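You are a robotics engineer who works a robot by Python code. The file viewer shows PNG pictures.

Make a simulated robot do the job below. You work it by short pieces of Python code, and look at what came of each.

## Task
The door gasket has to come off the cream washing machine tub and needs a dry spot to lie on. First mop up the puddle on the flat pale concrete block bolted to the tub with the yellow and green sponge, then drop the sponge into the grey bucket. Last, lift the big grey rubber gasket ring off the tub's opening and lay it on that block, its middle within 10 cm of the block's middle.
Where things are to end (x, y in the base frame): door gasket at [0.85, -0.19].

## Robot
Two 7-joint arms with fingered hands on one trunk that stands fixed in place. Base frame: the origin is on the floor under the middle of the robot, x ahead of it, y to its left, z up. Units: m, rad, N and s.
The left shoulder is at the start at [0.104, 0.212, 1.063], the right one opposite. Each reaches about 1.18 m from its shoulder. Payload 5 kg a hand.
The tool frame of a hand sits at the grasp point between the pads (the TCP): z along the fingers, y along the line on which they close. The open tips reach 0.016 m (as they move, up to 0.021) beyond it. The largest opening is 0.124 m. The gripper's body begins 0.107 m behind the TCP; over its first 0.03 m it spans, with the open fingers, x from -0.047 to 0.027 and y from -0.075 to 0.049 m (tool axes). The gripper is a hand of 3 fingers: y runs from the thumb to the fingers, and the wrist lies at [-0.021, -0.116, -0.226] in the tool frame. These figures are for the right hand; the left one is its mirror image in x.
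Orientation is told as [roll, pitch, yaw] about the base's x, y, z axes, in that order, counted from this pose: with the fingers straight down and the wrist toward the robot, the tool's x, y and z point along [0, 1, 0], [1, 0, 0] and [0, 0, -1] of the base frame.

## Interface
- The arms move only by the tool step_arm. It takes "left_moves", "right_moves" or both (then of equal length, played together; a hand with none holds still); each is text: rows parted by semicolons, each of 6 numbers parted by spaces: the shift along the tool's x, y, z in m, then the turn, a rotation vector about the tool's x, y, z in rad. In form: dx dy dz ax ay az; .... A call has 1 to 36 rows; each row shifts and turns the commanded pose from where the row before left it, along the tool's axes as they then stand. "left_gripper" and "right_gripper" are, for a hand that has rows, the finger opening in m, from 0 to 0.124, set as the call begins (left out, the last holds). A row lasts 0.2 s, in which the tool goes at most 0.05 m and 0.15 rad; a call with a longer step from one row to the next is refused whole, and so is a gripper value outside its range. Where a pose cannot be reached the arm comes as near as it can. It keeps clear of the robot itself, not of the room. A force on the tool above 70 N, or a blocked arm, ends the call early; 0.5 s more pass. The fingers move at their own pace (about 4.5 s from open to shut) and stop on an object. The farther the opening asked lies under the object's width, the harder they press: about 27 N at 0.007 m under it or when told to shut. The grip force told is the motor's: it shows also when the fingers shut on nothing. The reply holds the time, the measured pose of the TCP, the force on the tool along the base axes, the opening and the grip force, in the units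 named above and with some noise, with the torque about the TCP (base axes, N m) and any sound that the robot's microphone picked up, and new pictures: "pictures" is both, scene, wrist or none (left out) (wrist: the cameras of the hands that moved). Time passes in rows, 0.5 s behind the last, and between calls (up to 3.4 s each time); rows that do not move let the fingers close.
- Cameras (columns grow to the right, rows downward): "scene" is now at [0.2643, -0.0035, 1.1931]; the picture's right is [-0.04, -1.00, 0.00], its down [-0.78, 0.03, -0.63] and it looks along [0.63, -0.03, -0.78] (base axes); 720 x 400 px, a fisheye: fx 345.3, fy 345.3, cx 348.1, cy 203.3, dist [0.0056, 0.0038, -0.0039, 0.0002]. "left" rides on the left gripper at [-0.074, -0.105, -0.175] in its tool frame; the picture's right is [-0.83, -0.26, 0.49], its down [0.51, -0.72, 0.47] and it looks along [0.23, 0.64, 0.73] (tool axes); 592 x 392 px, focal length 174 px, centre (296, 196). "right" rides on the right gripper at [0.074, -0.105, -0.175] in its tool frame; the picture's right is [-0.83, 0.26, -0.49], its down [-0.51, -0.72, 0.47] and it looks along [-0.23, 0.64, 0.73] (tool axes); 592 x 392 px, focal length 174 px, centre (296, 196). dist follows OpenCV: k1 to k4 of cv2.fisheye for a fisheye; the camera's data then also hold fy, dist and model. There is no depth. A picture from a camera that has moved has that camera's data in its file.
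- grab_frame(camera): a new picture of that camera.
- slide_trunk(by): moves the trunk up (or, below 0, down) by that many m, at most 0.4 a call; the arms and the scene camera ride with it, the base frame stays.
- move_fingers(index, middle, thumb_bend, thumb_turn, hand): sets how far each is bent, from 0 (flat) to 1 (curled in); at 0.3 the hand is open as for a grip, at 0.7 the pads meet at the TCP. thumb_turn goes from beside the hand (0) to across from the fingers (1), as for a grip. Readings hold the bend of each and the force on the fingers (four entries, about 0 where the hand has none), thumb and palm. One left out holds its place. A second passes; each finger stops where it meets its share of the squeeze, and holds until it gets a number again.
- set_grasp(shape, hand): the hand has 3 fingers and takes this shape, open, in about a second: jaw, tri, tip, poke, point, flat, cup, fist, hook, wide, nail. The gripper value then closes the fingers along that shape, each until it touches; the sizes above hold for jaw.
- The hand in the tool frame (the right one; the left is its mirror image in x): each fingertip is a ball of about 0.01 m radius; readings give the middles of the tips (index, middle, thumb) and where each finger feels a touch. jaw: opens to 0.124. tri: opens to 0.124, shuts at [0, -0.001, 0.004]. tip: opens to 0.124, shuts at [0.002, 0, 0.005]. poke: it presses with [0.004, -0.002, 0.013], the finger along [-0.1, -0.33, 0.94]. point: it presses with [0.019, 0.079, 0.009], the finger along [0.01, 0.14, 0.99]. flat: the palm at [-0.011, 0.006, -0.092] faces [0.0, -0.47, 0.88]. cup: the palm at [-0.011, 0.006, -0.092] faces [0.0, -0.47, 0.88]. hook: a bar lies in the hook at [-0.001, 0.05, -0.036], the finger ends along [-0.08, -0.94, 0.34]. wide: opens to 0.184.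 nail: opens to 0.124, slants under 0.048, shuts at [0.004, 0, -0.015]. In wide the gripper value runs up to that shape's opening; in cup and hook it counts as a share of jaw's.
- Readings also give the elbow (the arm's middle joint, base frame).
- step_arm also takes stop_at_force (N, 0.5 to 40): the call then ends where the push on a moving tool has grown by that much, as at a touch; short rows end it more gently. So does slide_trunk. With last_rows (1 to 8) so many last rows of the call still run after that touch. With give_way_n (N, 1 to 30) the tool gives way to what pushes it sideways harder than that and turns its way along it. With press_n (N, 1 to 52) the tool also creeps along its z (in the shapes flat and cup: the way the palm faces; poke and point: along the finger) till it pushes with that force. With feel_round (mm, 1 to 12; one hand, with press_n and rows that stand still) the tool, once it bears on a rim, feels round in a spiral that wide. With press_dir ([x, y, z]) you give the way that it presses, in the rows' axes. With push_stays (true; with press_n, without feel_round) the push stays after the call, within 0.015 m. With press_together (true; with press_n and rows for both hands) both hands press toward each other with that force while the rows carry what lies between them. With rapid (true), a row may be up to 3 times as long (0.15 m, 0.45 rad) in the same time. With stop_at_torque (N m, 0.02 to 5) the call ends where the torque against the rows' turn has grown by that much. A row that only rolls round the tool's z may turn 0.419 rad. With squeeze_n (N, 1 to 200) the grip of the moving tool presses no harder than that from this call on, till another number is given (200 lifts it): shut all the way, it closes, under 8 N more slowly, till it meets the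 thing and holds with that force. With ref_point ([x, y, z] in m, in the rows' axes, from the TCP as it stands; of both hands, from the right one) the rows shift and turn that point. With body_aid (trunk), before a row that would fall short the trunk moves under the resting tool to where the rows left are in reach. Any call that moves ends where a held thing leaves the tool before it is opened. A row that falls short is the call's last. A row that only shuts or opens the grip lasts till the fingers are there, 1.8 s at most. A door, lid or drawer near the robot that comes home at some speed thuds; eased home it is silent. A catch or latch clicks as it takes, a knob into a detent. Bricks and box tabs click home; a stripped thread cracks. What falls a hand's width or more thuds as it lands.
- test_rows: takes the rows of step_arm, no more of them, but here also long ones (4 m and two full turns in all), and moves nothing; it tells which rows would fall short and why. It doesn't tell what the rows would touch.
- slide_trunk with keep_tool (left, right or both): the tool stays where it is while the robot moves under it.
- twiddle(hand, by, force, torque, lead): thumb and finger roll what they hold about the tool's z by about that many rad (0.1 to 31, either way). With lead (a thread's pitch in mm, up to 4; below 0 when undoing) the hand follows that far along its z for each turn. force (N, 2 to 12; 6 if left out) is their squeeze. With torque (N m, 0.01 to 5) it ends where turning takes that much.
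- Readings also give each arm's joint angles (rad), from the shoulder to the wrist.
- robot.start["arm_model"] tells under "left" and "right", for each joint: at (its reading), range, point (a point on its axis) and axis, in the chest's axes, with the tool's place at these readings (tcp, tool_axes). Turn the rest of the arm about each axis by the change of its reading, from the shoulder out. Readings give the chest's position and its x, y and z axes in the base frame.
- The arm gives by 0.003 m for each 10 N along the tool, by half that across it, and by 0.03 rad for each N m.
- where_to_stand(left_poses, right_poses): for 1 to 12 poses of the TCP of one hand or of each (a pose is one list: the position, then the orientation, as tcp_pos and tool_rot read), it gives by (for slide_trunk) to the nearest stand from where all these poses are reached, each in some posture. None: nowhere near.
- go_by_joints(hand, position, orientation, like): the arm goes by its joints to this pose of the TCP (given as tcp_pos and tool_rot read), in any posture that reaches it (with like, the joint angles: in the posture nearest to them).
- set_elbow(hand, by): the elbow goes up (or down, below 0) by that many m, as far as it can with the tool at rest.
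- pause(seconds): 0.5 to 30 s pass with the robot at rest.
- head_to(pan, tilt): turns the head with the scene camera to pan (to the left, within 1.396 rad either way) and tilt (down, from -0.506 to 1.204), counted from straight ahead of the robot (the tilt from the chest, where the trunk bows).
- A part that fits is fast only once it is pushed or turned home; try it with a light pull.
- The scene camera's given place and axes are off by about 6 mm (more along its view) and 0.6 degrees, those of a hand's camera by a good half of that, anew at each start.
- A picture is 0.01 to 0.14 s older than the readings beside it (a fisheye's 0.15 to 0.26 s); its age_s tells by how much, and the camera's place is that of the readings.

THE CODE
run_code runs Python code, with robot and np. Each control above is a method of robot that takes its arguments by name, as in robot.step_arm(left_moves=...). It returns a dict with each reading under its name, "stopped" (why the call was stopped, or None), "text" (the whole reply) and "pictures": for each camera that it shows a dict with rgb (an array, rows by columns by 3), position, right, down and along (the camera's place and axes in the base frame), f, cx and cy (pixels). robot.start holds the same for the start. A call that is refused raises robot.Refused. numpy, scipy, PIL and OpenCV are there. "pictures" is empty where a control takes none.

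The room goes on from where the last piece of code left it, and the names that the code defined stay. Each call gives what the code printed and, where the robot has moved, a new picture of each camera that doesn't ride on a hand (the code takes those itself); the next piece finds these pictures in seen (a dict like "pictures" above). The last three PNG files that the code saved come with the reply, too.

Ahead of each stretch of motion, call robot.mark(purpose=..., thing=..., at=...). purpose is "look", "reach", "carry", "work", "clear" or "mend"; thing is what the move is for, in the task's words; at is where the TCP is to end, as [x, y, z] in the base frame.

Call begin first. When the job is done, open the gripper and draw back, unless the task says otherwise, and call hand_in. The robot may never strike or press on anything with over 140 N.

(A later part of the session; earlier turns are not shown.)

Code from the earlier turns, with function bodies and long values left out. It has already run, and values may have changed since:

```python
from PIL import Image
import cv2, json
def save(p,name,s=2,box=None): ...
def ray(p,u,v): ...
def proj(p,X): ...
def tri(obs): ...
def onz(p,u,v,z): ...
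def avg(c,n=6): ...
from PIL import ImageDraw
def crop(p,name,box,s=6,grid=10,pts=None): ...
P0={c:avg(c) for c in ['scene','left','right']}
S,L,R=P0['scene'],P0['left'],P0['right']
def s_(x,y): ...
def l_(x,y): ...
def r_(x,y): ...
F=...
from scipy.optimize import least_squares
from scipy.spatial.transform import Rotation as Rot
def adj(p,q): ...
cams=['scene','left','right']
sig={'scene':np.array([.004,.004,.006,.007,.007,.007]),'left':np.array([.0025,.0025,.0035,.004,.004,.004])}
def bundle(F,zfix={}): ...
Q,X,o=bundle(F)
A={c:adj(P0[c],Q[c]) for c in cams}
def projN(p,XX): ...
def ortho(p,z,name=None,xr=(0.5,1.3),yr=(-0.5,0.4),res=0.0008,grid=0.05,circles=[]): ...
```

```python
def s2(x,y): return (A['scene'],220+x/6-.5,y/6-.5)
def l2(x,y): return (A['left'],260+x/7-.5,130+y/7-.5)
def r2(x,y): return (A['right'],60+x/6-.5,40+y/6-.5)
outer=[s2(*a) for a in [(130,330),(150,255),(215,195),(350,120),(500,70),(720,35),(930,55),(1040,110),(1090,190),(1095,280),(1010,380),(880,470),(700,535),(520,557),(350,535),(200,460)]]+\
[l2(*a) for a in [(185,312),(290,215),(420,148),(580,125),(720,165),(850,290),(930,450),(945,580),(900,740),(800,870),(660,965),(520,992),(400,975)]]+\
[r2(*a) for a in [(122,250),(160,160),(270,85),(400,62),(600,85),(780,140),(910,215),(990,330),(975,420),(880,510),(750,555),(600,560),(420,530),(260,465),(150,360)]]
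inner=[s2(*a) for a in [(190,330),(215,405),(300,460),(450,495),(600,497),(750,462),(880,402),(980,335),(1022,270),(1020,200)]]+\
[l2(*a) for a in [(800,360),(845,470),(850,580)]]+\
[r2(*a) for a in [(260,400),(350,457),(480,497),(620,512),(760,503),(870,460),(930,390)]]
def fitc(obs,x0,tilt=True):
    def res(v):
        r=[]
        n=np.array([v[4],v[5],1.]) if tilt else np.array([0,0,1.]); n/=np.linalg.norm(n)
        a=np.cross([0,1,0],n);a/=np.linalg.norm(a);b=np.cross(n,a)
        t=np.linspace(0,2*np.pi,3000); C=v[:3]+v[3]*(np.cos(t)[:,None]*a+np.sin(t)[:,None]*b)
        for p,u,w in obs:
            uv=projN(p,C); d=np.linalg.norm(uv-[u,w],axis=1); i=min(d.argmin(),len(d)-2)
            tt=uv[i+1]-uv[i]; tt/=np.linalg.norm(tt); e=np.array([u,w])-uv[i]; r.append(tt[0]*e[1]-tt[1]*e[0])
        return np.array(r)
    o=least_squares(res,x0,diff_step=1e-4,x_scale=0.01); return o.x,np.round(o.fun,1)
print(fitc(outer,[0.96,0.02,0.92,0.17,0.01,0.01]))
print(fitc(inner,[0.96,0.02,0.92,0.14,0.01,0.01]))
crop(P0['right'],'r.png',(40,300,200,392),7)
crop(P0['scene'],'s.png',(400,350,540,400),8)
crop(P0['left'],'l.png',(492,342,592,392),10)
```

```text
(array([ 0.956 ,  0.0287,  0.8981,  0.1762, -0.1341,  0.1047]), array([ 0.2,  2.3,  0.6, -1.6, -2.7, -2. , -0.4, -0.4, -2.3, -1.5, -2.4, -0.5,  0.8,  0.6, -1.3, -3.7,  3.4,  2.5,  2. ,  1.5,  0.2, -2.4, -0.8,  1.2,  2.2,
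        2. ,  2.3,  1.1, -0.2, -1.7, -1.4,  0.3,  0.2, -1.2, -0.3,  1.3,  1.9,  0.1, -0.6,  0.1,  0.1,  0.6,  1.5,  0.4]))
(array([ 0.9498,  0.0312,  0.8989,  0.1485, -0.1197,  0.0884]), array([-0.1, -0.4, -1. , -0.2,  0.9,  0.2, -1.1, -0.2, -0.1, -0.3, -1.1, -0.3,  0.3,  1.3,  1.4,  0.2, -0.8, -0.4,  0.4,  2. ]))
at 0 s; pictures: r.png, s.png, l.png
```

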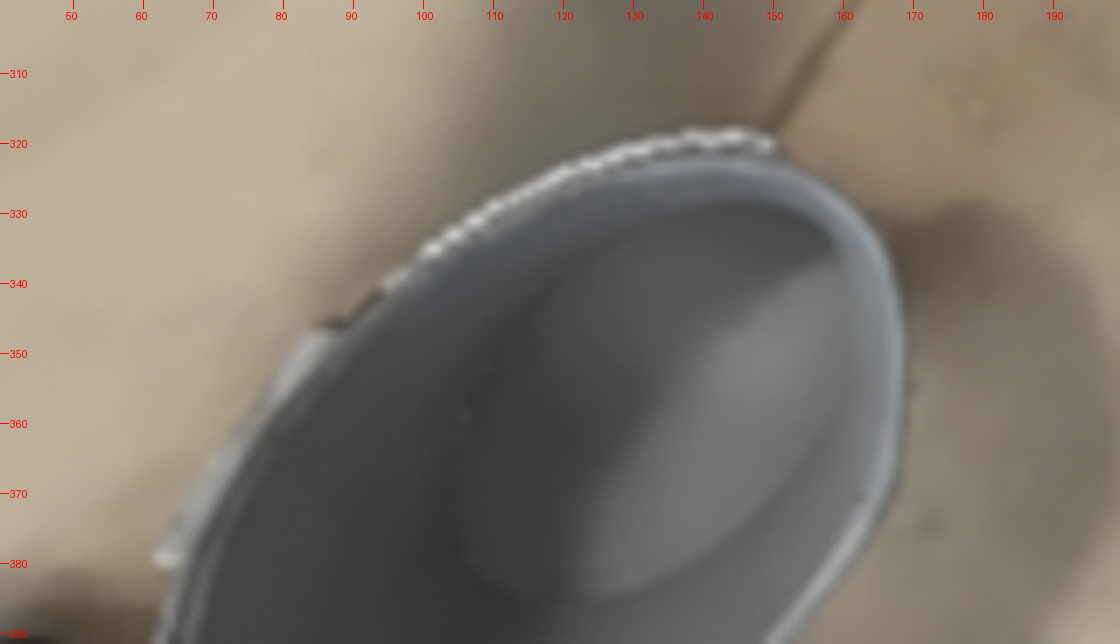

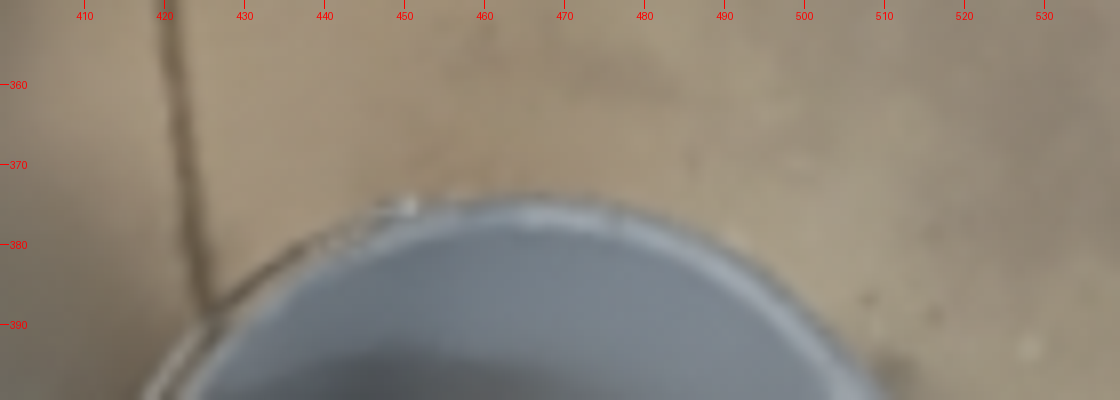

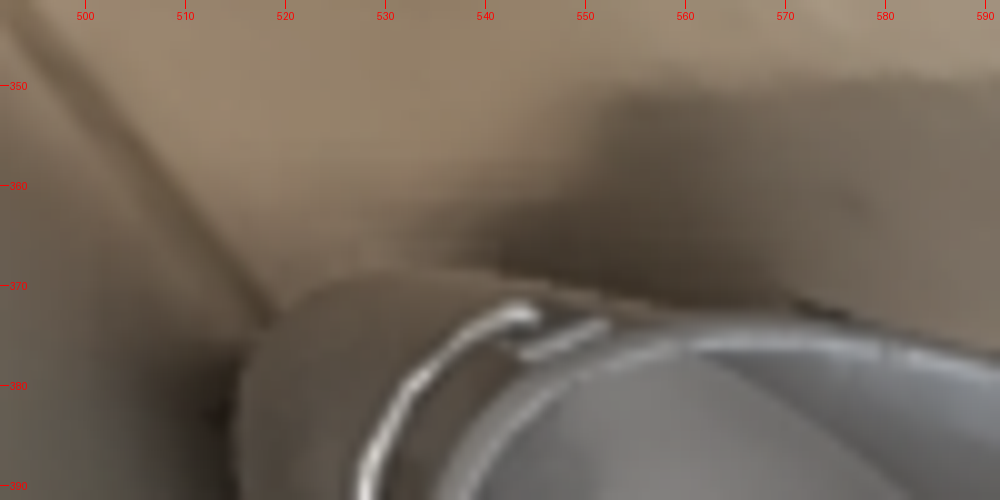

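```python
b=[(A['right'],40+x/7-.5,300+y/7-.5) for x,y in [(175,620),(225,490),(330,350),(450,245),(600,180),(730,162),(840,205),(893,320),(885,460),(840,555),(780,635)]]+\
[(A['scene'],400+x/8-.5,350+y/8-.5) for x,y in [(190,390),(300,275),(430,222),(550,215),(700,255),(800,325),(855,390)]]+\
[(A['left'],492+x/10-.5,342+y/10-.5) for x,y in [(455,490),(530,405),(640,355),(780,340),(900,350),(990,370)]]
print(fitc(b,[0.3,-0.35,0.27,0.13,0.01,0.01],False))
def Rm(rpy): return Rot.from_euler('xyz',rpy).as_matrix()@np.array([[0,1,0],[1,0,0],[0,0,-1.]])
def rpy(M): return Rot.from_matrix(M@np.array([[0,1,0],[1,0,0],[0,0,-1.]])).as_euler('xyz')
y0=np.radians(-22.7)
for name,poses in {'long':[[1.055,-0.244,0.848,0,0,y0],[1.055,-0.244,0.93,0,0,y0],[0.76,-0.19,0.848,0,0,y0]],
 'short':[[1.055,-0.244,0.848,0,0,y0+1.57],[1.055,-0.244,0.93,0,0,y0+1.57]],
 'bucket.35':[[0.3,-0.35,0.35,0,0,y0]],'bucket.25':[[0.3,-0.35,0.25,0,0,y0]],'bucket.15':[[0.3,-0.35,0.15,0,0,y0]],'bucket.15p':[[0.3,-0.35,0.15,0,0.45,y0]]}.items():
    print(name,robot.where_to_stand(right_poses=poses)['text'])
# car
print(tri([(A['scene'],574,288),(A['right'],252,311)]),tri([(A['scene'],505,120),(A['left'],453,127)]))
```

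```text
(array([ 0.2695, -0.2968,  0.2692,  0.135 ,  0.01  ,  0.01  ]), array([-0.8,  0.2,  0.6,  1.3,  0.3,  0.4,  0.3, -0.5,  0.7,  0.2, -0.8, -0.7, -0.1, -0.6, -1. , -0.5,  0.3,  1.1,  0.6, -0.2, -0.4, -0.2,  0.2,  0.2]))
long by: -0.1
short by: None
bucket.35 by: 0.0
bucket.25 by: 0.0
bucket.15 by: 0.0
bucket.15p by: 0.0
(array([ 0.5561, -0.6371,  0.4283]), [array([-0.5, -0.5]), array([0. , 0.6])]) (array([ 1.2952, -0.6779,  0.425 ]), [array([-0.3,  0.1]), array([ 0.3, -0.2])])
at 0 s; pictures: scene
```

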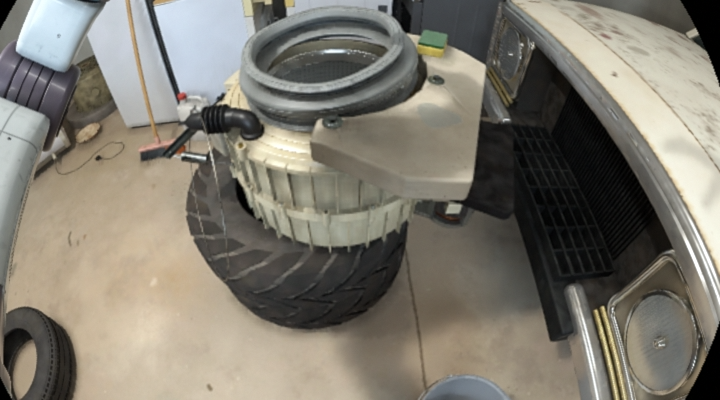

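```python
from scipy.spatial.transform import Slerp
from scipy.interpolate import PchipInterpolator, CubicSpline
st=dict(robot.start)
def upd(r):
    for k,v in r.items():
        if k!='pictures': st[k]=v
    return r
def pose(h): return np.array(st[h+'_tcp_pos']),Rm(st[h+'_tool_rot'])
def path(start,wps,n=None,v=0.04,w=0.12):
    ps=np.array([start[0]]+[np.array(a[0],float) for a in wps]); Rs=Rot.from_matrix([start[1]]+[Rm(a[1]) if np.ndim(a[1])==1 else a[1] for a in wps])
    seg=np.maximum(np.maximum(np.linalg.norm(np.diff(ps,axis=0),axis=1)/v,(Rs[:-1].inv()*Rs[1:]).magnitude()/w),1e-3)
    s=np.r_[0,np.cumsum(seg)]
    if n is None: n=int(np.ceil(s[-1]))+2
    wt=np.ones(n)
    if n>=5: wt[0]=wt[-1]=0.35; wt[1]=wt[-2]=0.75
    u=np.clip(np.cumsum(wt)/wt.sum()*s[-1],0,s[-1])
    return list(zip(PchipInterpolator(s,ps)(u),Slerp(s,Rs)(u).as_matrix()))
def rows(start,pl):
    p,M=start; out=[]
    for q,N in pl:
        out.append(np.r_[M.T@(q-p),Rot.from_matrix(M.T@N).as_rotvec()]); p,M=q,N
    return '; '.join(' '.join('%.5f'%x for x in r) for r in out)
def show(r,hs=('right',)):
    print('t',r.get('t'),'stopped',r['stopped'])
    for h in hs:
        print(h,{k[len(h)+1:]:v for k,v in r.items() if k.startswith(h+'_')})
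h=np.pi/2
for name,(lp,rp) in {
 'gasket':([[0.955,0.195,0.86,0,0,-h],[0.955,0.195,1.0,0,0,-h],[0.845,-0.03,1.0,0,0,-h],[0.845,-0.03,0.92,0,0,-h]],[[0.955,-0.135,0.89,0,0,h],[0.955,-0.135,1.03,0,0,h],[0.845,-0.36,1.03,0,0,h],[0.845,-0.36,0.95,0,0,h]]),
 'all':([[0.955,0.195,0.86,0,0,-h],[0.955,0.195,1.0,0,0,-h],[0.845,-0.03,1.0,0,0,-h],[0.845,-0.03,0.92,0,0,-h]]+[[0.78,0.04,1.05,0,0,0]]*4,[[0.955,-0.135,0.89,0,0,h],[0.955,-0.135,1.03,0,0,h],[0.845,-0.36,1.03,0,0,h],[0.845,-0.36,0.95,0,0,h],[1.055,-0.244,0.848,0,0,y0],[1.055,-0.244,0.93,0,0,y0],[0.76,-0.19,0.848,0,0,y0],[0.27,-0.3,0.3,0,0,0.5]])}.items():
    print(name,robot.where_to_stand(left_poses=lp,right_poses=rp)['text'])
s0=pose('right')
print(robot.test_rows(right_moves=rows(s0,path(s0,[([1.055,-0.244,0.94],[0,0,y0]),([1.055,-0.244,0.855],[0,0,y0])]))))
# hood edge
for z in (0.7,0.75,0.8,0.85,0.9):
    print(z,[onz(A['scene'],*a,z)[:2] for a in [(516,3),(620,87),(700,205)]],[onz(A['right'],*a,z)[:2] for a in [(324,285),(303,388)]],[onz(A['left'],*a,z)[:2] for a in [(418,16),(590,38)]])
```

```text
gasket by: None
all by: None
{'stopped': None, 'text': 'right hand would fall short: row 12, 13, 14, 15, 16, 17, 18, 19 (row 12: joint 2 at its end (1 is at the shoulder); short by 0.01 m and 0.0 rad; another posture of the arm reaches the last pose; with body_aid the robot looks for a place from which the rows are in reach)\nright fingertips at the last pose, as now bent (base frame): [[1.124, -0.263, 0.852], [1.116, -0.286, 0.851], [0.989, -0.216, 0.854]]', 'right hand would fall short': 'row 12, 13, 14, 15, 16, 17, 18, 19 (row 12: joint 2 at its end (1 is at the shoulder); short by 0.01 m and 0.0 rad; another posture of the arm reaches the last pose; with body_aid the robot looks for a place from which the rows are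 in reach)', 'right fingertips at the last pose, as now bent (base frame)': [[1.124, -0.263, 0.852], [1.116, -0.286, 0.851], [0.989, -0.216, 0.854]], 'pictures': {}}
0.7 [array([ 2.072 , -1.0241]), array([ 1.2055, -1.1109]), array([ 0.611 , -1.0387])] [array([ 0.7047, -0.8041]), array([ 0.4059, -0.7839])] [array([ 1.9254, -0.9337]), array([ 1.1393, -0.9146])]
0.75 [array([ 1.8909, -0.9215]), array([ 1.1109, -0.9996]), array([ 0.5758, -0.9347])] [array([ 0.6871, -0.769 ]), array([ 0.4117, -0.7504])] [array([ 1.8236, -0.8604]), array([ 1.1015, -0.8428])]
0.8 [array([ 1.7097, -0.8189]), array([ 1.0163, -0.8883]), array([ 0.5406, -0.8306])] [array([ 0.6694, -0.7339]), array([ 0.4175, -0.7169])] [array([ 1.7219, -0.7871]), array([ 1.0637, -0.7711])]
0.85 [array([ 1.5285, -0.7163]), array([ 0.9217, -0.7771]), array([ 0.5054, -0.7265])] [array([ 0.6518, -0.6988]), array([ 0.4233, -0.6834])] [array([ 1.6202, -0.7138]), array([ 1.0259, -0.6994])]
0.9 [array([ 1.3474, -0.6137]), array([ 0.8271, -0.6658]), array([ 0.4702, -0.6224])] [array([ 0.6341, -0.6637]), array([ 0.4291, -0.6499])] [array([ 1.5184, -0.6406]), array([ 0.9881, -0.6277])]
at 0 s; pictures: scene
```

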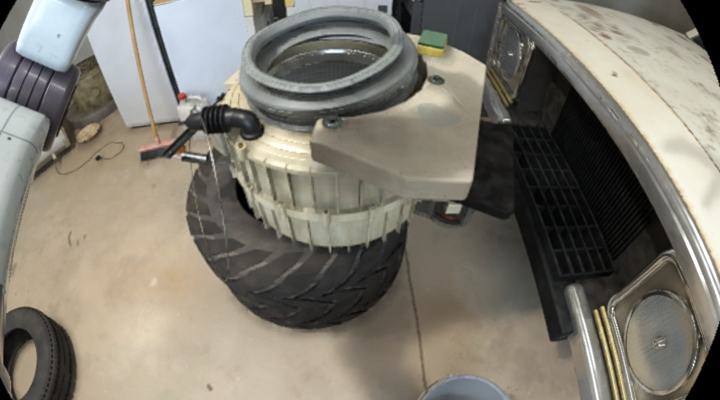

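```python
AM=robot.start['arm_model']
def rod(a,t):
    K=np.array([[0,-a[2],a[1]],[a[2],0,-a[0]],[-a[1],a[0],0]]); return np.eye(3)+np.sin(t)*K+(1-np.cos(t))*K@K
AMn={h:{k:np.array(v,float) for k,v in AM[h].items()} for h in AM}
for h in AMn: AMn[h]['axis']/=np.linalg.norm(AMn[h]['axis'],axis=1)[:,None]
def chest(): return np.array(st['chest position']),np.array(st['chest axes']).T
def fk(h,q,ch=None):
    m=AMn[h]; t,M=ch or chest(); pts=[];ax=[]
    for i in range(7):
        pts.append(M@m['point'][i]+t); ax.append(M@m['axis'][i])
        Ri=rod(m['axis'][i],q[i]-m['at'][i]); t=t+M@(m['point'][i]-Ri@m['point'][i]); M=M@Ri
    return M@m['tcp']+t,M@m['tool_axes'].T,np.array(pts),np.array(ax)
def ik(h,p,M,q0,ch=None,it=80):
    m=AMn[h]; lo,hi=m['range'].T; q=np.clip(np.array(q0,float),lo,hi)
    for _ in range(it):
        x,N,pts,ax=fk(h,q,ch); e=np.r_[p-x,0.3*Rot.from_matrix(M@N.T).as_rotvec()]
        if np.linalg.norm(e)<2e-4: break
        J=np.r_[np.cross(ax,x-pts).T,0.3*ax.T]
        for _ in range(3):
            dq=J.T@np.linalg.solve(J@J.T+4e-4*np.eye(6),e)
            bad=((q<=lo+1e-6)&(dq<0))|((q>=hi-1e-6)&(dq>0))
            if not bad.any(): break
            J[:,bad]=0
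        dq*=min(1,0.4/np.abs(dq).max()); q=np.clip(q+dq,lo,hi)
    return q,np.linalg.norm(e)
def margin(h,q): lo,hi=AMn[h]['range'].T; return np.minimum(q-lo,hi-q).min()
rng=np.random.default_rng(0)
def best(h,p,r,ch=None,n=14):
    lo,hi=AMn[h]['range'].T; out=[]
    M=Rm(r) if np.ndim(r)==1 else r
    for i in range(n):
        q,e=ik(h,np.array(p),M,st[h+'_joint angles'] if i==0 else rng.uniform(lo,hi),ch,40)
        if e<1e-3: out.append((round(margin(h,q),2),q.round(2),fk(h,q,ch)[2][3].round(2)))
    out.sort(key=lambda a:-a[0]); return out
print(fk('right',st['right_joint angles'])[:3])
for nm,h,p,r in [('sp','right',[1.055,-0.244,0.855],[0,0,y0]),('spup','right',[1.055,-0.244,0.92],[0,0,y0]),('pud','right',[0.76,-0.19,0.855],[0,0,y0]),('pud2','right',[0.76,-0.19,0.855],[0,0,0.5]),('buck','right',[0.27,-0.3,0.3],[0,0,0.5]),
 ('gR','right',[0.955,-0.135,0.89],[0,0,1.57]),('gRu','right',[0.955,-0.135,1.0],[0,0,1.57]),('gL','left',[0.955,0.195,0.86],[0,0,-1.57]),('gLu','left',[0.955,0.195,0.97],[0,0,-1.57])]:
    print(nm); 
    for a in best(h,p,r)[:5]: print('  ',a)
```

```text
(array([ 0.5805, -0.4293,  1.1663]), array([[-0.001 ,  1.0001,  0.0013],
       [ 1.    ,  0.001 , -0.0019],
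       [-0.002 ,  0.0013, -1.0001]]), array([[ 0.103 , -0.1274,  1.063 ],
       [ 0.103 , -0.2111,  1.063 ],
       [ 0.0933, -0.3459,  1.1114],
       [ 0.1015, -0.656 ,  1.2424],
       [ 0.2256, -0.6094,  1.3031],
       [ 0.4643, -0.4503,  1.3917],
       [ 0.4976, -0.4504,  1.3479]]))
sp
   (np.float64(0.67), array([ 2.18,  0.5 , -1.43,  1.02, -2.19,  1.27, -2.16]), array([ 0.54, -0.41,  1.05]))
   (np.float64(0.43), array([ 2.02,  0.45, -1.09,  1.03, -2.43,  1.38, -2.27]), array([ 0.54, -0.39,  0.99]))
   (np.float64(0.08), array([ 1.76, -0.06,  0.14,  1.03,  2.79,  1.5 , -2.89]), array([ 0.55, -0.19,  0.88]))
   (np.float64(0.01), array([ 1.83,  0.28, -0.56,  1.02, -2.85,  1.51, -2.5 ]), array([ 0.54, -0.33,  0.91]))
   (np.float64(0.0), array([ 2.52, -0.4 ,  2.19,  1.03, -2.01, -0.67, -0.12]), array([ 0.54, -0.05,  1.18]))
spup
   (np.float64(0.63), array([ 2.19,  0.47, -1.28,  1.01,  0.89, -1.38,  0.9 ]), array([ 0.54, -0.4 ,  1.06]))
   (np.float64(0.48), array([ 1.99,  0.37, -0.79,  1.01,  0.51, -1.52,  0.72]), array([ 0.55, -0.36,  0.98]))
   (np.float64(0.46), array([ 2.51,  0.45, -1.99,  1.01,  1.4 , -1.09,  1.04]), array([ 0.53, -0.39,  1.18]))
   (np.float64(0.04), array([ 1.84, -0.04,  0.1 ,  1.  ,  2.82,  1.57, -2.88]), array([ 0.56, -0.2 ,  0.92]))
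   (np.float64(0.01), array([ 1.91,  0.27, -0.53,  1.  , -2.86,  1.57, -2.54]), array([ 0.56, -0.32,  0.95]))
pud
   (np.float64(0.47), array([ 2.5 ,  0.85, -1.87,  2.04,  1.04, -1.43,  1.65]), array([ 0.43, -0.55,  1.15]))
   (np.float64(0.04), array([ 1.58,  0.64, -0.71,  2.04,  0.55, -1.97,  1.13]), array([ 0.44, -0.48,  0.85]))
   (np.float64(0.04), array([ 1.59,  0.65, -0.72,  2.04,  0.55, -1.97,  1.13]), array([ 0.44, -0.48,  0.85]))
   (np.float64(0.04), array([ 1.59,  0.65, -0.73,  2.04,  0.56, -1.96,  1.14]), array([ 0.44, -0.48,  0.85]))
   (np.float64(0.0), array([-0.15,  2.57,  0.61,  2.04,  1.23, -0.98,  1.87]), array([ 0.42, -0.45,  1.33]))
pud2
   (np.float64(0.54), array([ 1.57,  0.82, -0.67,  1.97,  1.06, -1.47,  0.33]), array([ 0.39, -0.54,  0.88]))
   (np.float64(0.26), array([ 2.71,  0.95, -2.15,  1.97,  1.4 , -0.74,  0.62]), array([ 0.38, -0.58,  1.19]))
   (np.float64(0.19), array([ 2.78,  0.92, -2.24,  1.97, -1.72,  0.69, -2.51]), array([ 0.38, -0.57,  1.21]))
   (np.float64(0.17), array([ 2.79,  0.91, -2.26,  1.97, -1.72,  0.68, -2.51]), array([ 0.38, -0.57,  1.21]))
   (np.float64(0.16), array([-0.13,  2.41,  0.54,  1.97,  1.53, -0.43,  0.68]), array([ 0.38, -0.52,  1.3 ]))
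buck
   (np.float64(0.54), array([-0.18,  0.26,  0.18,  1.98,  0.86, -0.68, -0.9 ]), array([-0.21, -0.34,  0.73]))
   (np.float64(0.54), array([-0.19,  0.32,  0.13,  1.98,  0.84, -0.63, -0.82]), array([-0.21, -0.37,  0.74]))
   (np.float64(0.45), array([-0.13,  0.05,  0.33,  1.98, -2.26,  0.86,  2.03]), array([-0.21, -0.24,  0.7 ]))
   (np.float64(0.09), array([-0.19,  0.66, -0.12,  1.98, -2.61,  0.38,  2.91]), array([-0.16, -0.5 ,  0.78]))
   (np.float64(0.01), array([ 0.14, -0.39,  0.77,  1.98,  0.76, -1.27, -1.54]), array([-0.09, -0.05,  0.66]))
gR
   (np.float64(0.57), array([ 2.4 ,  0.41, -1.88,  0.8 , -0.67,  1.31,  1.82]), array([ 0.55, -0.37,  1.13]))
   (np.float64(0.51), array([ 2.17,  0.41, -1.25,  0.8 , -1.22,  1.5 ,  1.96]), array([ 0.56, -0.37,  1.05]))
   (np.float64(0.37), array([ 2.5 ,  0.36, -2.2 ,  0.8 , -0.36,  1.26,  1.72]), array([ 0.55, -0.35,  1.17]))
   (np.float64(0.32), array([ 2.01,  0.32, -0.76,  0.8 ,  1.5 , -1.69, -1.15]), array([ 0.56, -0.34,  0.99]))
   (np.float64(0.29), array([ 1.99,  0.29, -0.68,  0.8 ,  1.42, -1.72, -1.16]), array([ 0.56, -0.33,  0.98]))
gRu
   (np.float64(0.46), array([ 2.37,  0.38, -1.47,  0.7 ,  2.15, -1.55, -1.19]), array([ 0.55, -0.35,  1.14]))
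   (np.float64(0.37), array([ 2.28,  0.35, -1.17,  0.7 , -1.25,  1.64,  2.  ]), array([ 0.56, -0.35,  1.1 ]))
   (np.float64(0.11), array([ 2.47, -0.28,  1.77,  0.7 ,  1.94,  1.89,  1.3 ]), array([ 0.56, -0.11,  1.17]))
   (np.float64(0.01), array([ 2.61,  0.31, -2.24,  0.7 ,  2.85, -1.39, -1.39]), array([ 0.54, -0.33,  1.22]))
gL
   (np.float64(0.62), array([ 2.29,  0.48, -1.69,  0.77, -0.84,  1.38,  1.79]), array([0.54, 0.4 , 1.09]))
   (np.float64(0.41), array([ 2.05,  0.43, -1.02,  0.78, -1.41,  1.6 ,  1.9 ]), array([0.55, 0.39, 1.01]))
   (np.float64(0.38), array([ 2.03,  0.42, -0.92,  0.77,  1.65, -1.63, -1.24]), array([0.55, 0.38, 1.  ]))
   (np.float64(0.34), array([ 2.  ,  0.4 , -0.83,  0.77,  1.57, -1.67, -1.24]), array([0.55, 0.37, 0.99]))
   (np.float64(0.22), array([ 2.48, -0.18,  2.25,  0.77,  1.51,  1.64,  1.09]), array([0.57, 0.15, 1.16]))
gLu
   (np.float64(0.39), array([ 2.27,  0.43, -1.26,  0.7 ,  1.97, -1.62, -1.23]), array([0.55, 0.38, 1.1 ]))
   (np.float64(0.28), array([ 2.17,  0.39, -0.93,  0.7 ,  1.68, -1.73, -1.2 ]), array([0.56, 0.37, 1.06]))
   (np.float64(0.23), array([ 2.14,  0.36, -0.8 ,  0.7 ,  1.56, -1.77, -1.2 ]), array([0.56, 0.36, 1.05]))
   (np.float64(0.21), array([ 2.53, -0.19,  2.06,  0.7 ,  1.65,  1.8 ,  1.2 ]), array([0.56, 0.15, 1.19]))
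   (np.float64(0.16), array([ 2.49, -0.2 ,  1.94,  0.7 ,  1.76,  1.84,  1.21]), array([0.56, 0.15, 1.18]))
at 0 s; pictures: none, as the robot has not moved
```

```python
H=np.pi/2
q1,e=ik('right',np.array([1.045,-0.24,0.96]),Rm([0,0,y0]),[2.19,0.47,-1.28,1.01,0.89,-1.38,0.9]); print(q1,e)
q0=np.array(st['right_joint angles'])
for t in np.linspace(0,1,9):
    x,N,pts,_=fk('right',q0+t*(q1-q0)); print(x,rpy(N),pts[3])
for nm,hh,p,r in [('sp','right',[1.055,-0.244,0.855],[0,0,y0]),('spup','right',[1.045,-0.24,0.96],[0,0,y0]),('pud','right',[0.76,-0.19,0.855],[0,0,y0]),
 ('gR','right',[0.955,-0.135,0.89],[0,0,1.57]),('gRu','right',[0.955,-0.135,1.0],[0,0,1.57]),('gRp','right',[0.845,-0.36,1.0],[0,0,1.57]),('gL','left',[0.955,0.195,0.86],[0,0,-1.57]),('gLu','left',[0.955,0.195,0.97],[0,0,-1.57]),('gLp','left',[0.845,-0.03,0.97],[0,0,-1.57])]:
    print(nm,robot.where_to_stand(**{hh+'_poses':[p+r]})['text'])
s0=pose('left')
print(robot.test_rows(left_moves=rows(s0,path(s0,[([0.955,0.195,0.97],[0,0,-H]),([0.955,0.195,0.86],[0,0,-H]),([0.955,0.195,0.97],[0,0,-H]),([0.845,-0.03,0.97],[0,0,-H])])))['text'])
```

```text
[ 2.2278  0.4792 -1.2685  1.0314  0.9067 -1.4297  0.8958] 1.7600676976732513e-05
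[ 0.5805 -0.4293  1.1663] [-0.0019 -0.0013  0.001 ] [ 0.1015 -0.656   1.2424]
[ 0.6151 -0.5202  1.1354] [ 0.179  -0.0301 -0.1824] [ 0.1048 -0.6816  1.1566]
[ 0.6609 -0.5759  1.075 ] [ 0.3295  0.0105 -0.312 ] [ 0.1369 -0.6895  1.076 ]
[ 0.7227 -0.5864  1.0032] [ 0.4254  0.0862 -0.3806] [ 0.1941 -0.6792  1.0108]
[ 0.7961 -0.5524  0.9394] [ 0.4571  0.1622 -0.4006] [ 0.2688 -0.6514  0.9692]
[ 0.8719 -0.4848  0.8977] [ 0.422   0.2104 -0.3953] [ 0.3513 -0.6074  0.9559]
[ 0.9412 -0.3999  0.8853] [ 0.3238  0.2096 -0.3874] [ 0.4309 -0.5492  0.9719]
[ 0.9992 -0.3145  0.9051] [ 0.1757  0.1432 -0.3884] [ 0.4976 -0.4795  1.0141]
[ 1.045 -0.24   0.96 ] [ 0.     -0.     -0.3962] [ 0.5432 -0.4014  1.0761]
sp by: -0.1
spup by: 0.0
pud by: 0.0
gR by: -0.1
gRu by: None
gRp by: 0.0
gL by: -0.1
gLu by: None
gLp by: 0.0
every row is in reach
left fingertips at the last pose, as now bent (base frame): [[0.836, -0.1, 0.967], [0.861, -0.1, 0.966], [0.845, 0.043, 0.969]]
at 0 s; pictures: scene
```

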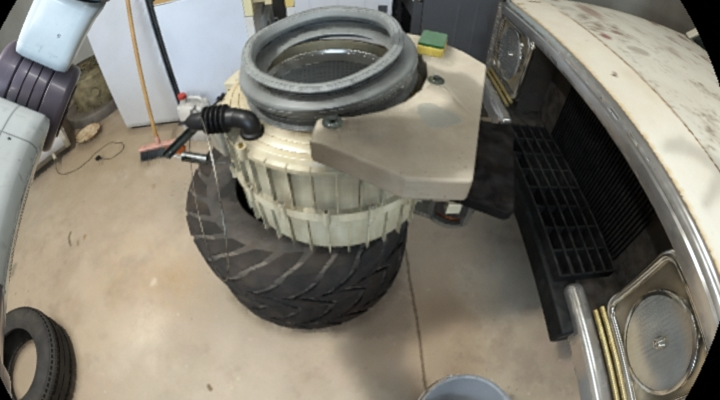

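```python
s0=pose('right')
end=[([1.05,-0.242,0.94],[0,0,y0]),([1.055,-0.244,0.855],[0,0,y0])]
for mid in ([([0.72,-0.36,0.98],[0,0,0])],[([0.72,-0.28,0.98],[0,0,0.3])],[([0.75,-0.45,1.0],[0,-0.3,0])],[([0.78,-0.34,1.06],[0,-0.4,0.0])],[([0.78,-0.34,1.06],[0,0,y0])]):
    print(mid,robot.test_rows(right_moves=rows(s0,path(s0,mid+end)))['text'].split('\n')[0])
# null space at present pose
q=np.array(st['right_joint angles'])
for i in range(16):
    x,N,pts,ax=fk('right',q); print(q.round(2),pts[3].round(3))
    J=np.r_[np.cross(ax,x-pts).T,ax.T]; nv=np.linalg.svd(J)[2][-1]
    if fk('right',q+0.01*nv)[2][3][2]>pts[3][2]: nv=-nv
    q,e=ik('right',s0[0],s0[1],q+0.25*nv)
```

```text
[([0.72, -0.36, 0.98], [0, 0, 0])] right hand would fall short: row 15, 16, 17, 18, 19 (row 15: joint 2 at its end (1 is at the shoulder); short by 0.019 m and 0.035 rad; another posture of the arm reaches the last pose; with body_aid the robot looks for a place from which the rows are in reach)
[([0.72, -0.28, 0.98], [0, 0, 0.3])] right hand would fall short: row 16, 17, 18, 19, 20 (row 16: joint 2 at its end (1 is at the shoulder); short by 0.018 m and 0.052 rad; another posture of the arm reaches the last pose; with body_aid the robot looks for a place from which the rows are in reach)
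[([0.75, -0.45, 1.0], [0, -0.3, 0])] right hand would fall short: row 16, 17, 18, 19, 20 (row 16: joint 2 at its end (1 is at the shoulder); short by 0.016 m and 0.035 rad; another posture of the arm reaches the last pose; with body_aid the robot looks for a place from which the rows are in reach)
[([0.78, -0.34, 1.06], [0, -0.4, 0.0])] right hand would fall short: row 14, 15 (row 14: joint 2 at its end (1 is at the shoulder); short by 0.011 m and 0.017 rad; another posture of the arm reaches the last pose; with body_aid the robot looks for a place from which the rows are in reach)
[([0.78, -0.34, 1.06], [0, 0, np.float64(-0.3961897402027128)])] right hand would fall short: row 13, 14, 15 (row 13: joint 2 at its end (1 is at the shoulder); short by 0.005 m and 0.0 rad; another posture of the arm reaches the last pose; with body_aid the robot looks for a place from which the rows are in reach)
[ 0.85  1.92  0.35  2.04  1.8  -1.32  0.58] [ 0.102 -0.656  1.242]
[ 0.73  1.85  0.52  2.04  1.75 -1.41  0.59] [ 0.123 -0.667  1.212]
[ 0.59  1.8   0.7   2.04  1.71 -1.48  0.6 ] [ 0.139 -0.672  1.19 ]
[ 0.43  1.76  0.89  2.04  1.69 -1.53  0.61] [ 0.151 -0.675  1.174]
[ 0.27  1.74  1.07  2.04  1.67 -1.56  0.61] [ 0.161 -0.677  1.162]
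[ 0.1   1.73  1.25  2.04  1.65 -1.6   0.62] [ 0.17  -0.678  1.151]
[-0.06  1.73  1.44  2.04  1.63 -1.62  0.62] [ 0.178 -0.678  1.142]
[-0.23  1.73  1.62  2.04  1.62 -1.65  0.62] [ 0.186 -0.678  1.134]
[-0.4   1.73  1.8   2.04  1.6  -1.68  0.62] [ 0.194 -0.678  1.125]
[-0.56  1.74  1.99  2.04  1.59 -1.71  0.62] [ 0.203 -0.677  1.116]
[-0.73  1.75  2.17  2.04  1.57 -1.74  0.62] [ 0.213 -0.676  1.105]
[-0.89  1.78  2.36  2.04  1.55 -1.79  0.62] [ 0.226 -0.674  1.092]
[-1.04  1.82  2.54  2.04  1.51 -1.84  0.62] [ 0.243 -0.67   1.076]
[-1.05  1.83  2.56  2.04  1.51 -1.85  0.62] [ 0.246 -0.669  1.074]
[-1.05  1.83  2.56  2.04  1.51 -1.85  0.62] [ 0.246 -0.669  1.074]
[-1.05  1.83  2.56  2.04  1.51 -1.85  0.62] [ 0.246 -0.669  1.074]
at 0 s; pictures: scene
```

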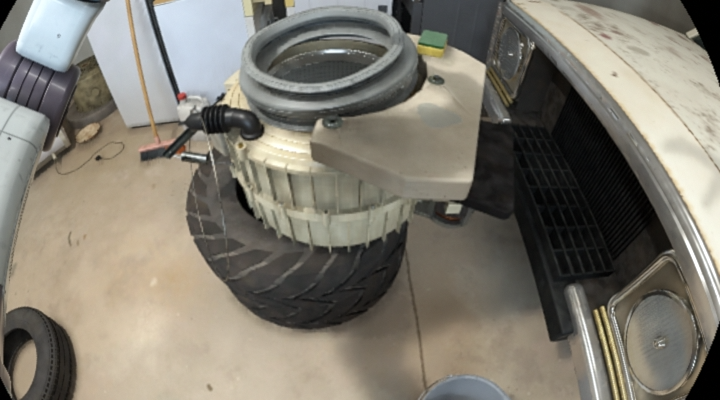

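```python
q0=np.array(st['right_joint angles'])
for tgt in ([1.03,-0.238,1.0],[0.98,-0.25,1.03],[0.9,-0.28,1.05]):
  for like in ([2.19,0.47,-1.28,1.01,0.89,-1.38,0.9],[2.4,0.5,-1.6,1.1,1.1,-1.3,1.0],[2.55,0.45,-1.99,1.1,1.4,-1.09,1.04]):
    q1,e=ik('right',np.array(tgt),Rm([0,0,y0]),like)
    F_=[fk('right',q0+t*(q1-q0)) for t in np.linspace(0,1,21)]
    xs=np.array([f[0] for f in F_]); el=np.array([f[2][3] for f in F_])
    d=xs[-1]-xs[0]; d/=np.linalg.norm(d); dev=np.linalg.norm(np.cross(xs-xs[0],d),axis=1).max()
    print(tgt,q1.round(2),round(margin('right',q1),2),'dev',dev.round(3),'minz',xs[:,2].min().round(3),'miny',xs[:,1].min().round(3),'elbow minz',el[el[:,2].argmin()])
```

```text
[1.03, -0.238, 1.0] [ 2.27  0.49 -1.26  1.07  0.92 -1.49  0.9 ] 0.52 dev 0.243 minz 0.915 miny -0.583 elbow minz [ 0.334  -0.6197  0.9638]
[1.03, -0.238, 1.0] [ 2.42  0.51 -1.58  1.07  1.15 -1.36  0.97] 0.54 dev 0.225 minz 0.902 miny -0.561 elbow minz [ 0.3064 -0.6378  0.9811]
[1.03, -0.238, 1.0] [ 2.62  0.48 -1.98  1.07  1.44 -1.18  1.03] 0.35 dev 0.204 minz 0.878 miny -0.535 elbow minz [ 0.2887 -0.6477  0.9918]
[0.98, -0.25, 1.03] [ 2.28  0.59 -1.24  1.26  0.95 -1.58  0.95] 0.43 dev 0.219 minz 0.951 miny -0.566 elbow minz [ 0.3131 -0.634   0.9784]
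[0.98, -0.25, 1.03] [ 2.47  0.62 -1.57  1.26  1.17 -1.43  1.03] 0.5 dev 0.201 minz 0.943 miny -0.547 elbow minz [ 0.2861 -0.6497  0.998 ]
[0.98, -0.25, 1.03] [ 2.7   0.58 -1.99  1.26  1.43 -1.23  1.09] 0.27 dev 0.181 minz 0.925 miny -0.522 elbow minz [ 0.2718 -0.657   1.0092]
[0.9, -0.28, 1.05] [ 2.28  0.75 -1.2   1.52  1.   -1.68  1.02] 0.33 dev 0.183 minz 0.987 miny -0.544 elbow minz [ 0.3046 -0.6417  0.9988]
[0.9, -0.28, 1.05] [ 2.52  0.79 -1.56  1.52  1.19 -1.52  1.1 ] 0.45 dev 0.168 minz 0.982 miny -0.528 elbow minz [ 0.2507 -0.6656  1.0211]
[0.9, -0.28, 1.05] [ 2.81  0.74 -2.01  1.52  1.41 -1.29  1.17] 0.16 dev 0.15 minz 0.97 miny -0.508 elbow minz [ 0.2407 -0.6696  1.0322]
at 0 s; pictures: none, as the robot has not moved
```

```python
robot.mark(purpose='reach',thing='yellow and green sponge',at=[1.055,-0.244,0.858])
r=upd(robot.go_by_joints(hand='right',position=[0.9,-0.27,1.05],orientation=[0,0,float(y0)],like=[2.5,0.78,-1.53,1.52,1.18,-1.53,1.1])); print(r['text'])
def pic(c,n=4):
    p=avg(c,n); p['cam']=c; return p
R1=pic('right'); save(R1,'r.png')
s0=pose('right')
print(robot.test_rows(right_moves=rows(s0,path(s0,end)))['text'])
```

```text
t: 5.8
left_tcp_pos: [0.7805, 0.0416, 1.1387]
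left_tool_rot: [0.0, 0.001, 0.0]
left_ft_force: [-0.3, 0.1, -0.8]
left_moment: [0.01, 0.01, 0.0]
left_width: 0.1234
left_finger_force: 0.1
left_shape: jaw
left_bend: [0.3, 0.3, 0.3, 0.97]
left_finger forces: [0.1, 0.0, 0.0, 0.1, 0.0, 0.1]
left_fingertips: [[-0.0085, 0.0718, 0.0042], [0.0158, 0.0707, 0.0044], [-0.0003, -0.0721, 0.0022]]
left_joint angles: [2.187, 0.403, -0.827, 1.723, 0.956, -2.011, 0.937]
left_elbow: [0.5569, 0.3759, 1.0688]
right_tcp_pos: [0.9003, -0.2689, 1.0503]
right_tool_rot: [-0.001, 0.002, -0.398]
right_ft_force: [0.7, 0.1, -0.2]
right_moment: [0.01, 0.03, -0.01]
right_width: 0.1238
right_finger_force: 0.0
right_shape: jaw
right_bend: [0.3, 0.3, 0.3, 0.97]
right_finger forces: [0.0, 0.0, 0.0, 0.0, 0.0, 0.0]
right_fingertips: [[0.0092, 0.0706, 0.0041], [-0.0153, 0.0717, 0.0052], [0.0001, -0.0723, 0.002]]
right_joint angles: [2.449, 0.771, -1.452, 1.527, 1.136, -1.574, 1.098]
right_elbow: [0.4629, -0.5188, 1.1487]
trunk travel left (down, up): [-0.251, 0.312]
chest position: [0.0872, 0.0007, 1.0739]
chest axes: [[0.7949, -0.0001, -0.6067], [0.0, 1.0, -0.0002], [0.6067, 0.0001, 0.7949]]
head pan, tilt: [-0.044, 0.894]
every row is in reach
right fingertips at the last pose, as now bent (base frame): [[1.124, -0.264, 0.851], [1.115, -0.287, 0.85], [0.989, -0.217, 0.853]]
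at 6 s; pictures: scene, r.png
```

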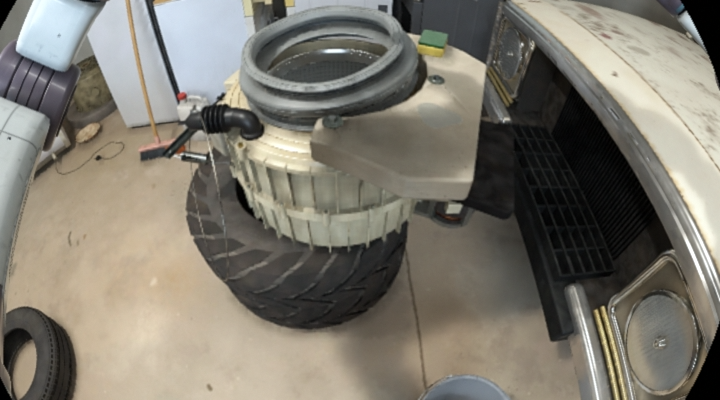

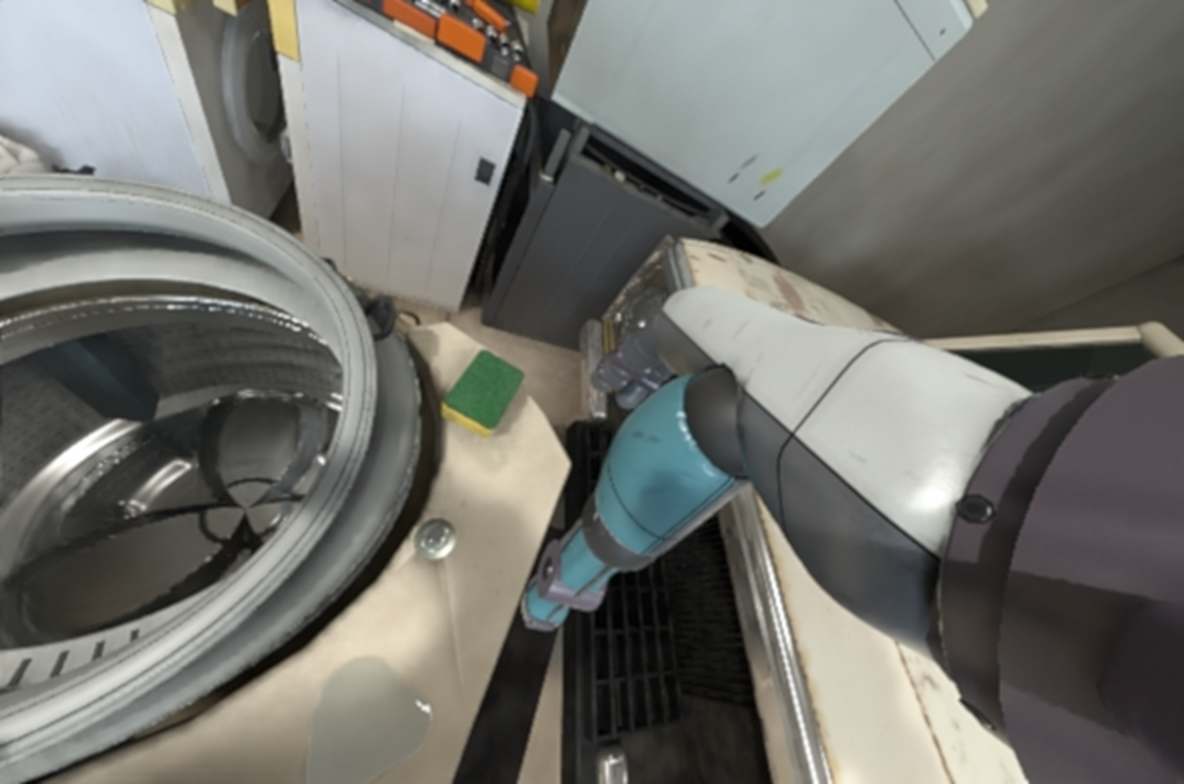

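```python
crop(R1,'r.png',(180,140,310,290),8)
L1=pic('left'); save(L1,'l.png')
```

```text
at 6 s; pictures: r.png, l.png
```

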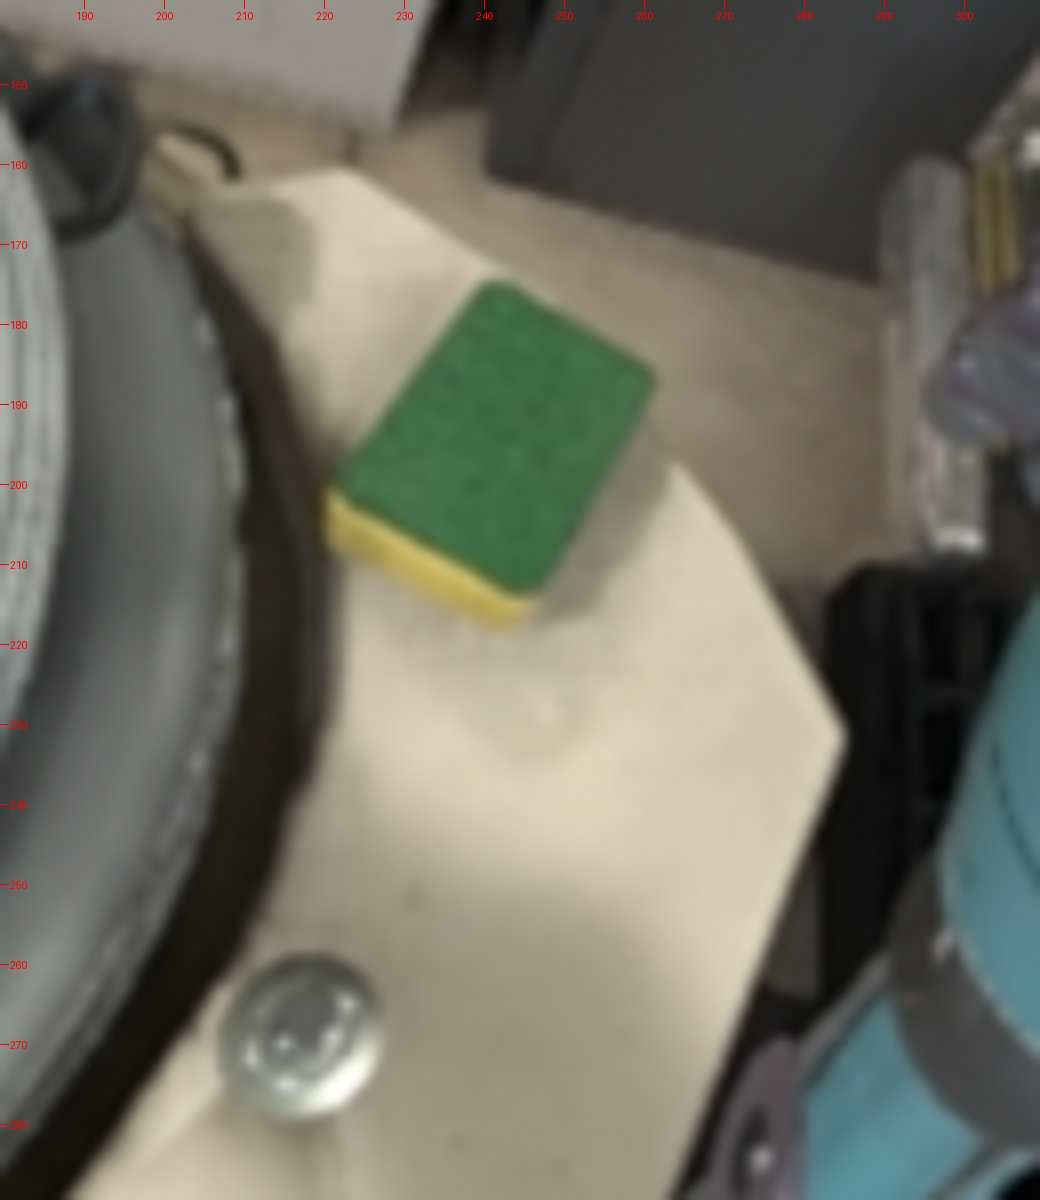

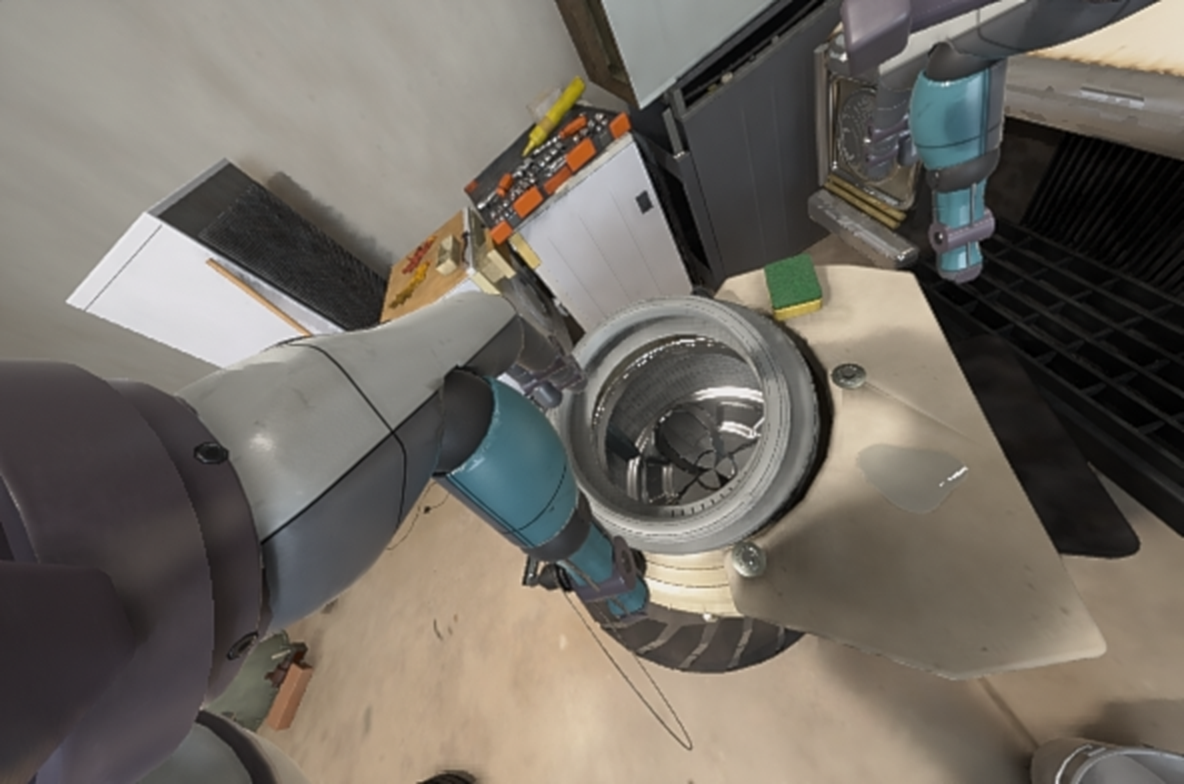

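```python
def r3(x,y): return (R1,180+x/8-.5,140+y/8-.5)
for k,a in {'bolt2':(302,1020),'corner2':(846,737),'sp_nl':(333,485),'sp_nr':(532,597),'sp_fr':(661,375),'sp_fl':(492,273),'sp_nr_b':(505,632)}.items(): F[k].append(r3(*a))
F['cfar']=[l_(115,147),r_(1125,478),r3(342,168)]
F['label']=[(S,220+977/6-.5,55/6-.5),(L,643/2-.5,202/2-.5),(R,573/2-.5,204/2-.5),(R1,484/2-.5,170/2-.5)]
F['hub']=[(L,260+683/7-.5,130+733/7-.5),(R1,247/2-.5,508/2-.5)]
Q,X,o=bundle(F); print(Q,o.cost)
for k in X: print(k,X[k])
c=np.mean([X[k] for k in ['sp_nl','sp_nr','sp_fr','sp_fl']],0); d=X['sp_fl']+X['sp_fr']-X['sp_nl']-X['sp_nr']; print(c,np.degrees(np.arctan2(d[1],d[0])),np.linalg.norm(d)/2)
def AD(p): return adj(p,Q[p['cam']])
ims=[ortho(AD(p),0.828,None,(0.65,0.95),(-0.32,-0.08),0.0006) for p in (L,L1,R1,S)]
Image.fromarray(np.hstack(ims)).save('o.png')
```

```text
{'scene': array([-0.0075, -0.    , -0.0114,  0.0054,  0.0032,  0.0038]), 'left': array([ 0.0016, -0.0004, -0.0017, -0.0022,  0.0023, -0.0016]), 'right': array([0.0003, 0.0009, 0.0017, 0.0004, 0.0066, 0.0025])} 22.100425529328053
bolt1 [0.7473 0.0082 0.8325]
bolt2 [ 0.8938 -0.2156  0.8347]
corner [ 0.5995 -0.2041  0.8258]
spot [ 0.6259 -0.1997  0.8307]
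corner2 [ 0.9829 -0.3701  0.8284]
cornerL [0.7061 0.0477 0.821 ]
sp_nl [ 1.0302 -0.2018  0.8558]
sp_nr [ 1.002  -0.2577  0.8621]
sp_fr [ 1.0844 -0.2926  0.8632]
sp_fl [ 1.1124 -0.2372  0.8588]
sp_nr_b [ 1.0046 -0.2584  0.8314]
pud_tip [ 0.746  -0.2293  0.8336]
cfar [ 1.1583 -0.1918  0.8357]
label [ 1.8926 -0.239   0.649 ]
hub [0.9857 0.0069 0.5086]
[ 1.0573 -0.2473  0.86  ] -23.152668403957637 0.08954373004605654
at 6 s; pictures: o.png
```

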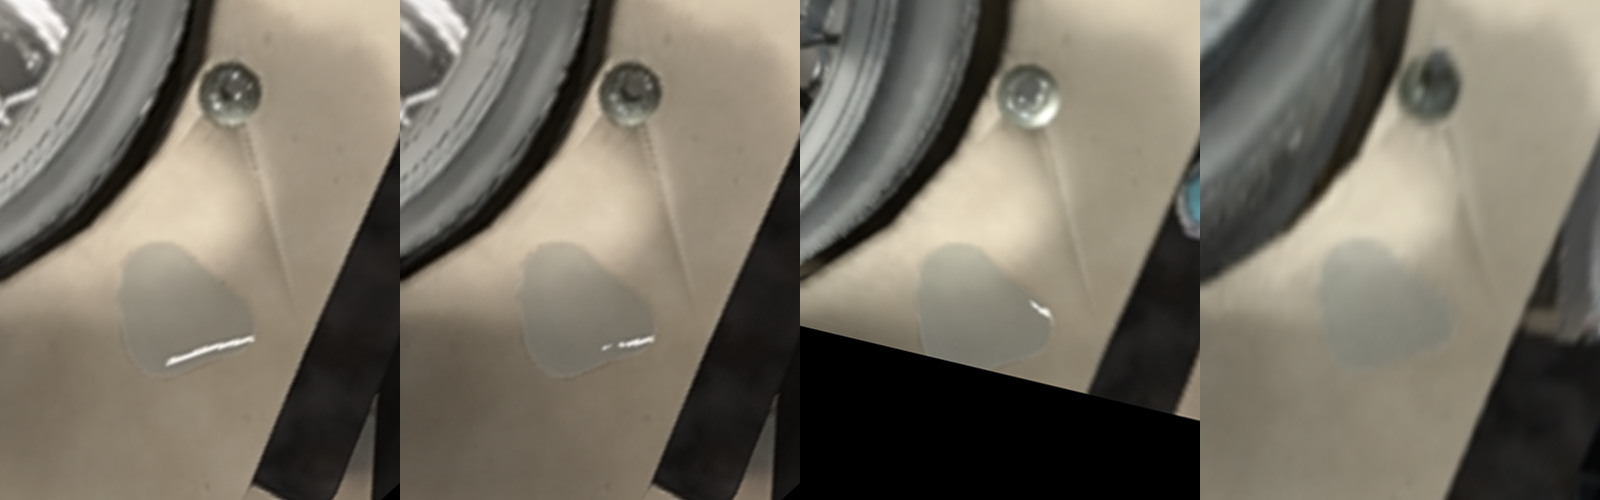

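```python
y0=float(np.radians(-23.0))
def move(hh,wps,n=None,v=0.04,w=0.12,**kw):
    s0=pose(hh); r=upd(robot.step_arm(**{hh+'_moves':rows(s0,path(s0,wps,n,v,w))},**kw)); show(r,(hh,))
    for k in r:
        if 'sound' in k or 'hear' in k: print(k,r[k])
    return r
r=move('right',[([1.04,-0.249,0.945],[0,0,y0]),([1.057,-0.246,0.895],[0,0,y0]),([1.057,-0.246,0.857],[0,0,y0])],v=0.03)
R2=pic('right'); L2=pic('left'); S2=pic('scene')
crop(R2,'r.png',(200,140,400,340),5); crop(L2,'l.png',(350,80,470,200),8); crop(S2,'s.png',(390,0,490,90),10)
```

```text
t 8.5 stopped None
right {'tcp_pos': [1.0574, -0.247, 0.8561], 'tool_rot': [-0.001, 0.002, -0.398], 'ft_force': [0.3, -0.5, 0.4], 'moment': [-0.02, 0.0, -0.01], 'width': 0.1239, 'finger_force': 0.1, 'shape': 'jaw', 'bend': [0.3, 0.3, 0.3, 0.97], 'finger forces': [0.0, 0.1, 0.1, 0.0, 0.0, 0.0], 'fingertips': [[0.0092, 0.0706, 0.0041], [-0.0153, 0.0717, 0.0052], [0.0001, -0.0723, 0.002]], 'joint angles': [2.224, 0.499, -1.522, 1.019, 1.018, -1.234, 0.995], 'elbow': [0.542, -0.4105, 1.0632]}
at 8 s; pictures: scene, r.png, l.png, s.png
```

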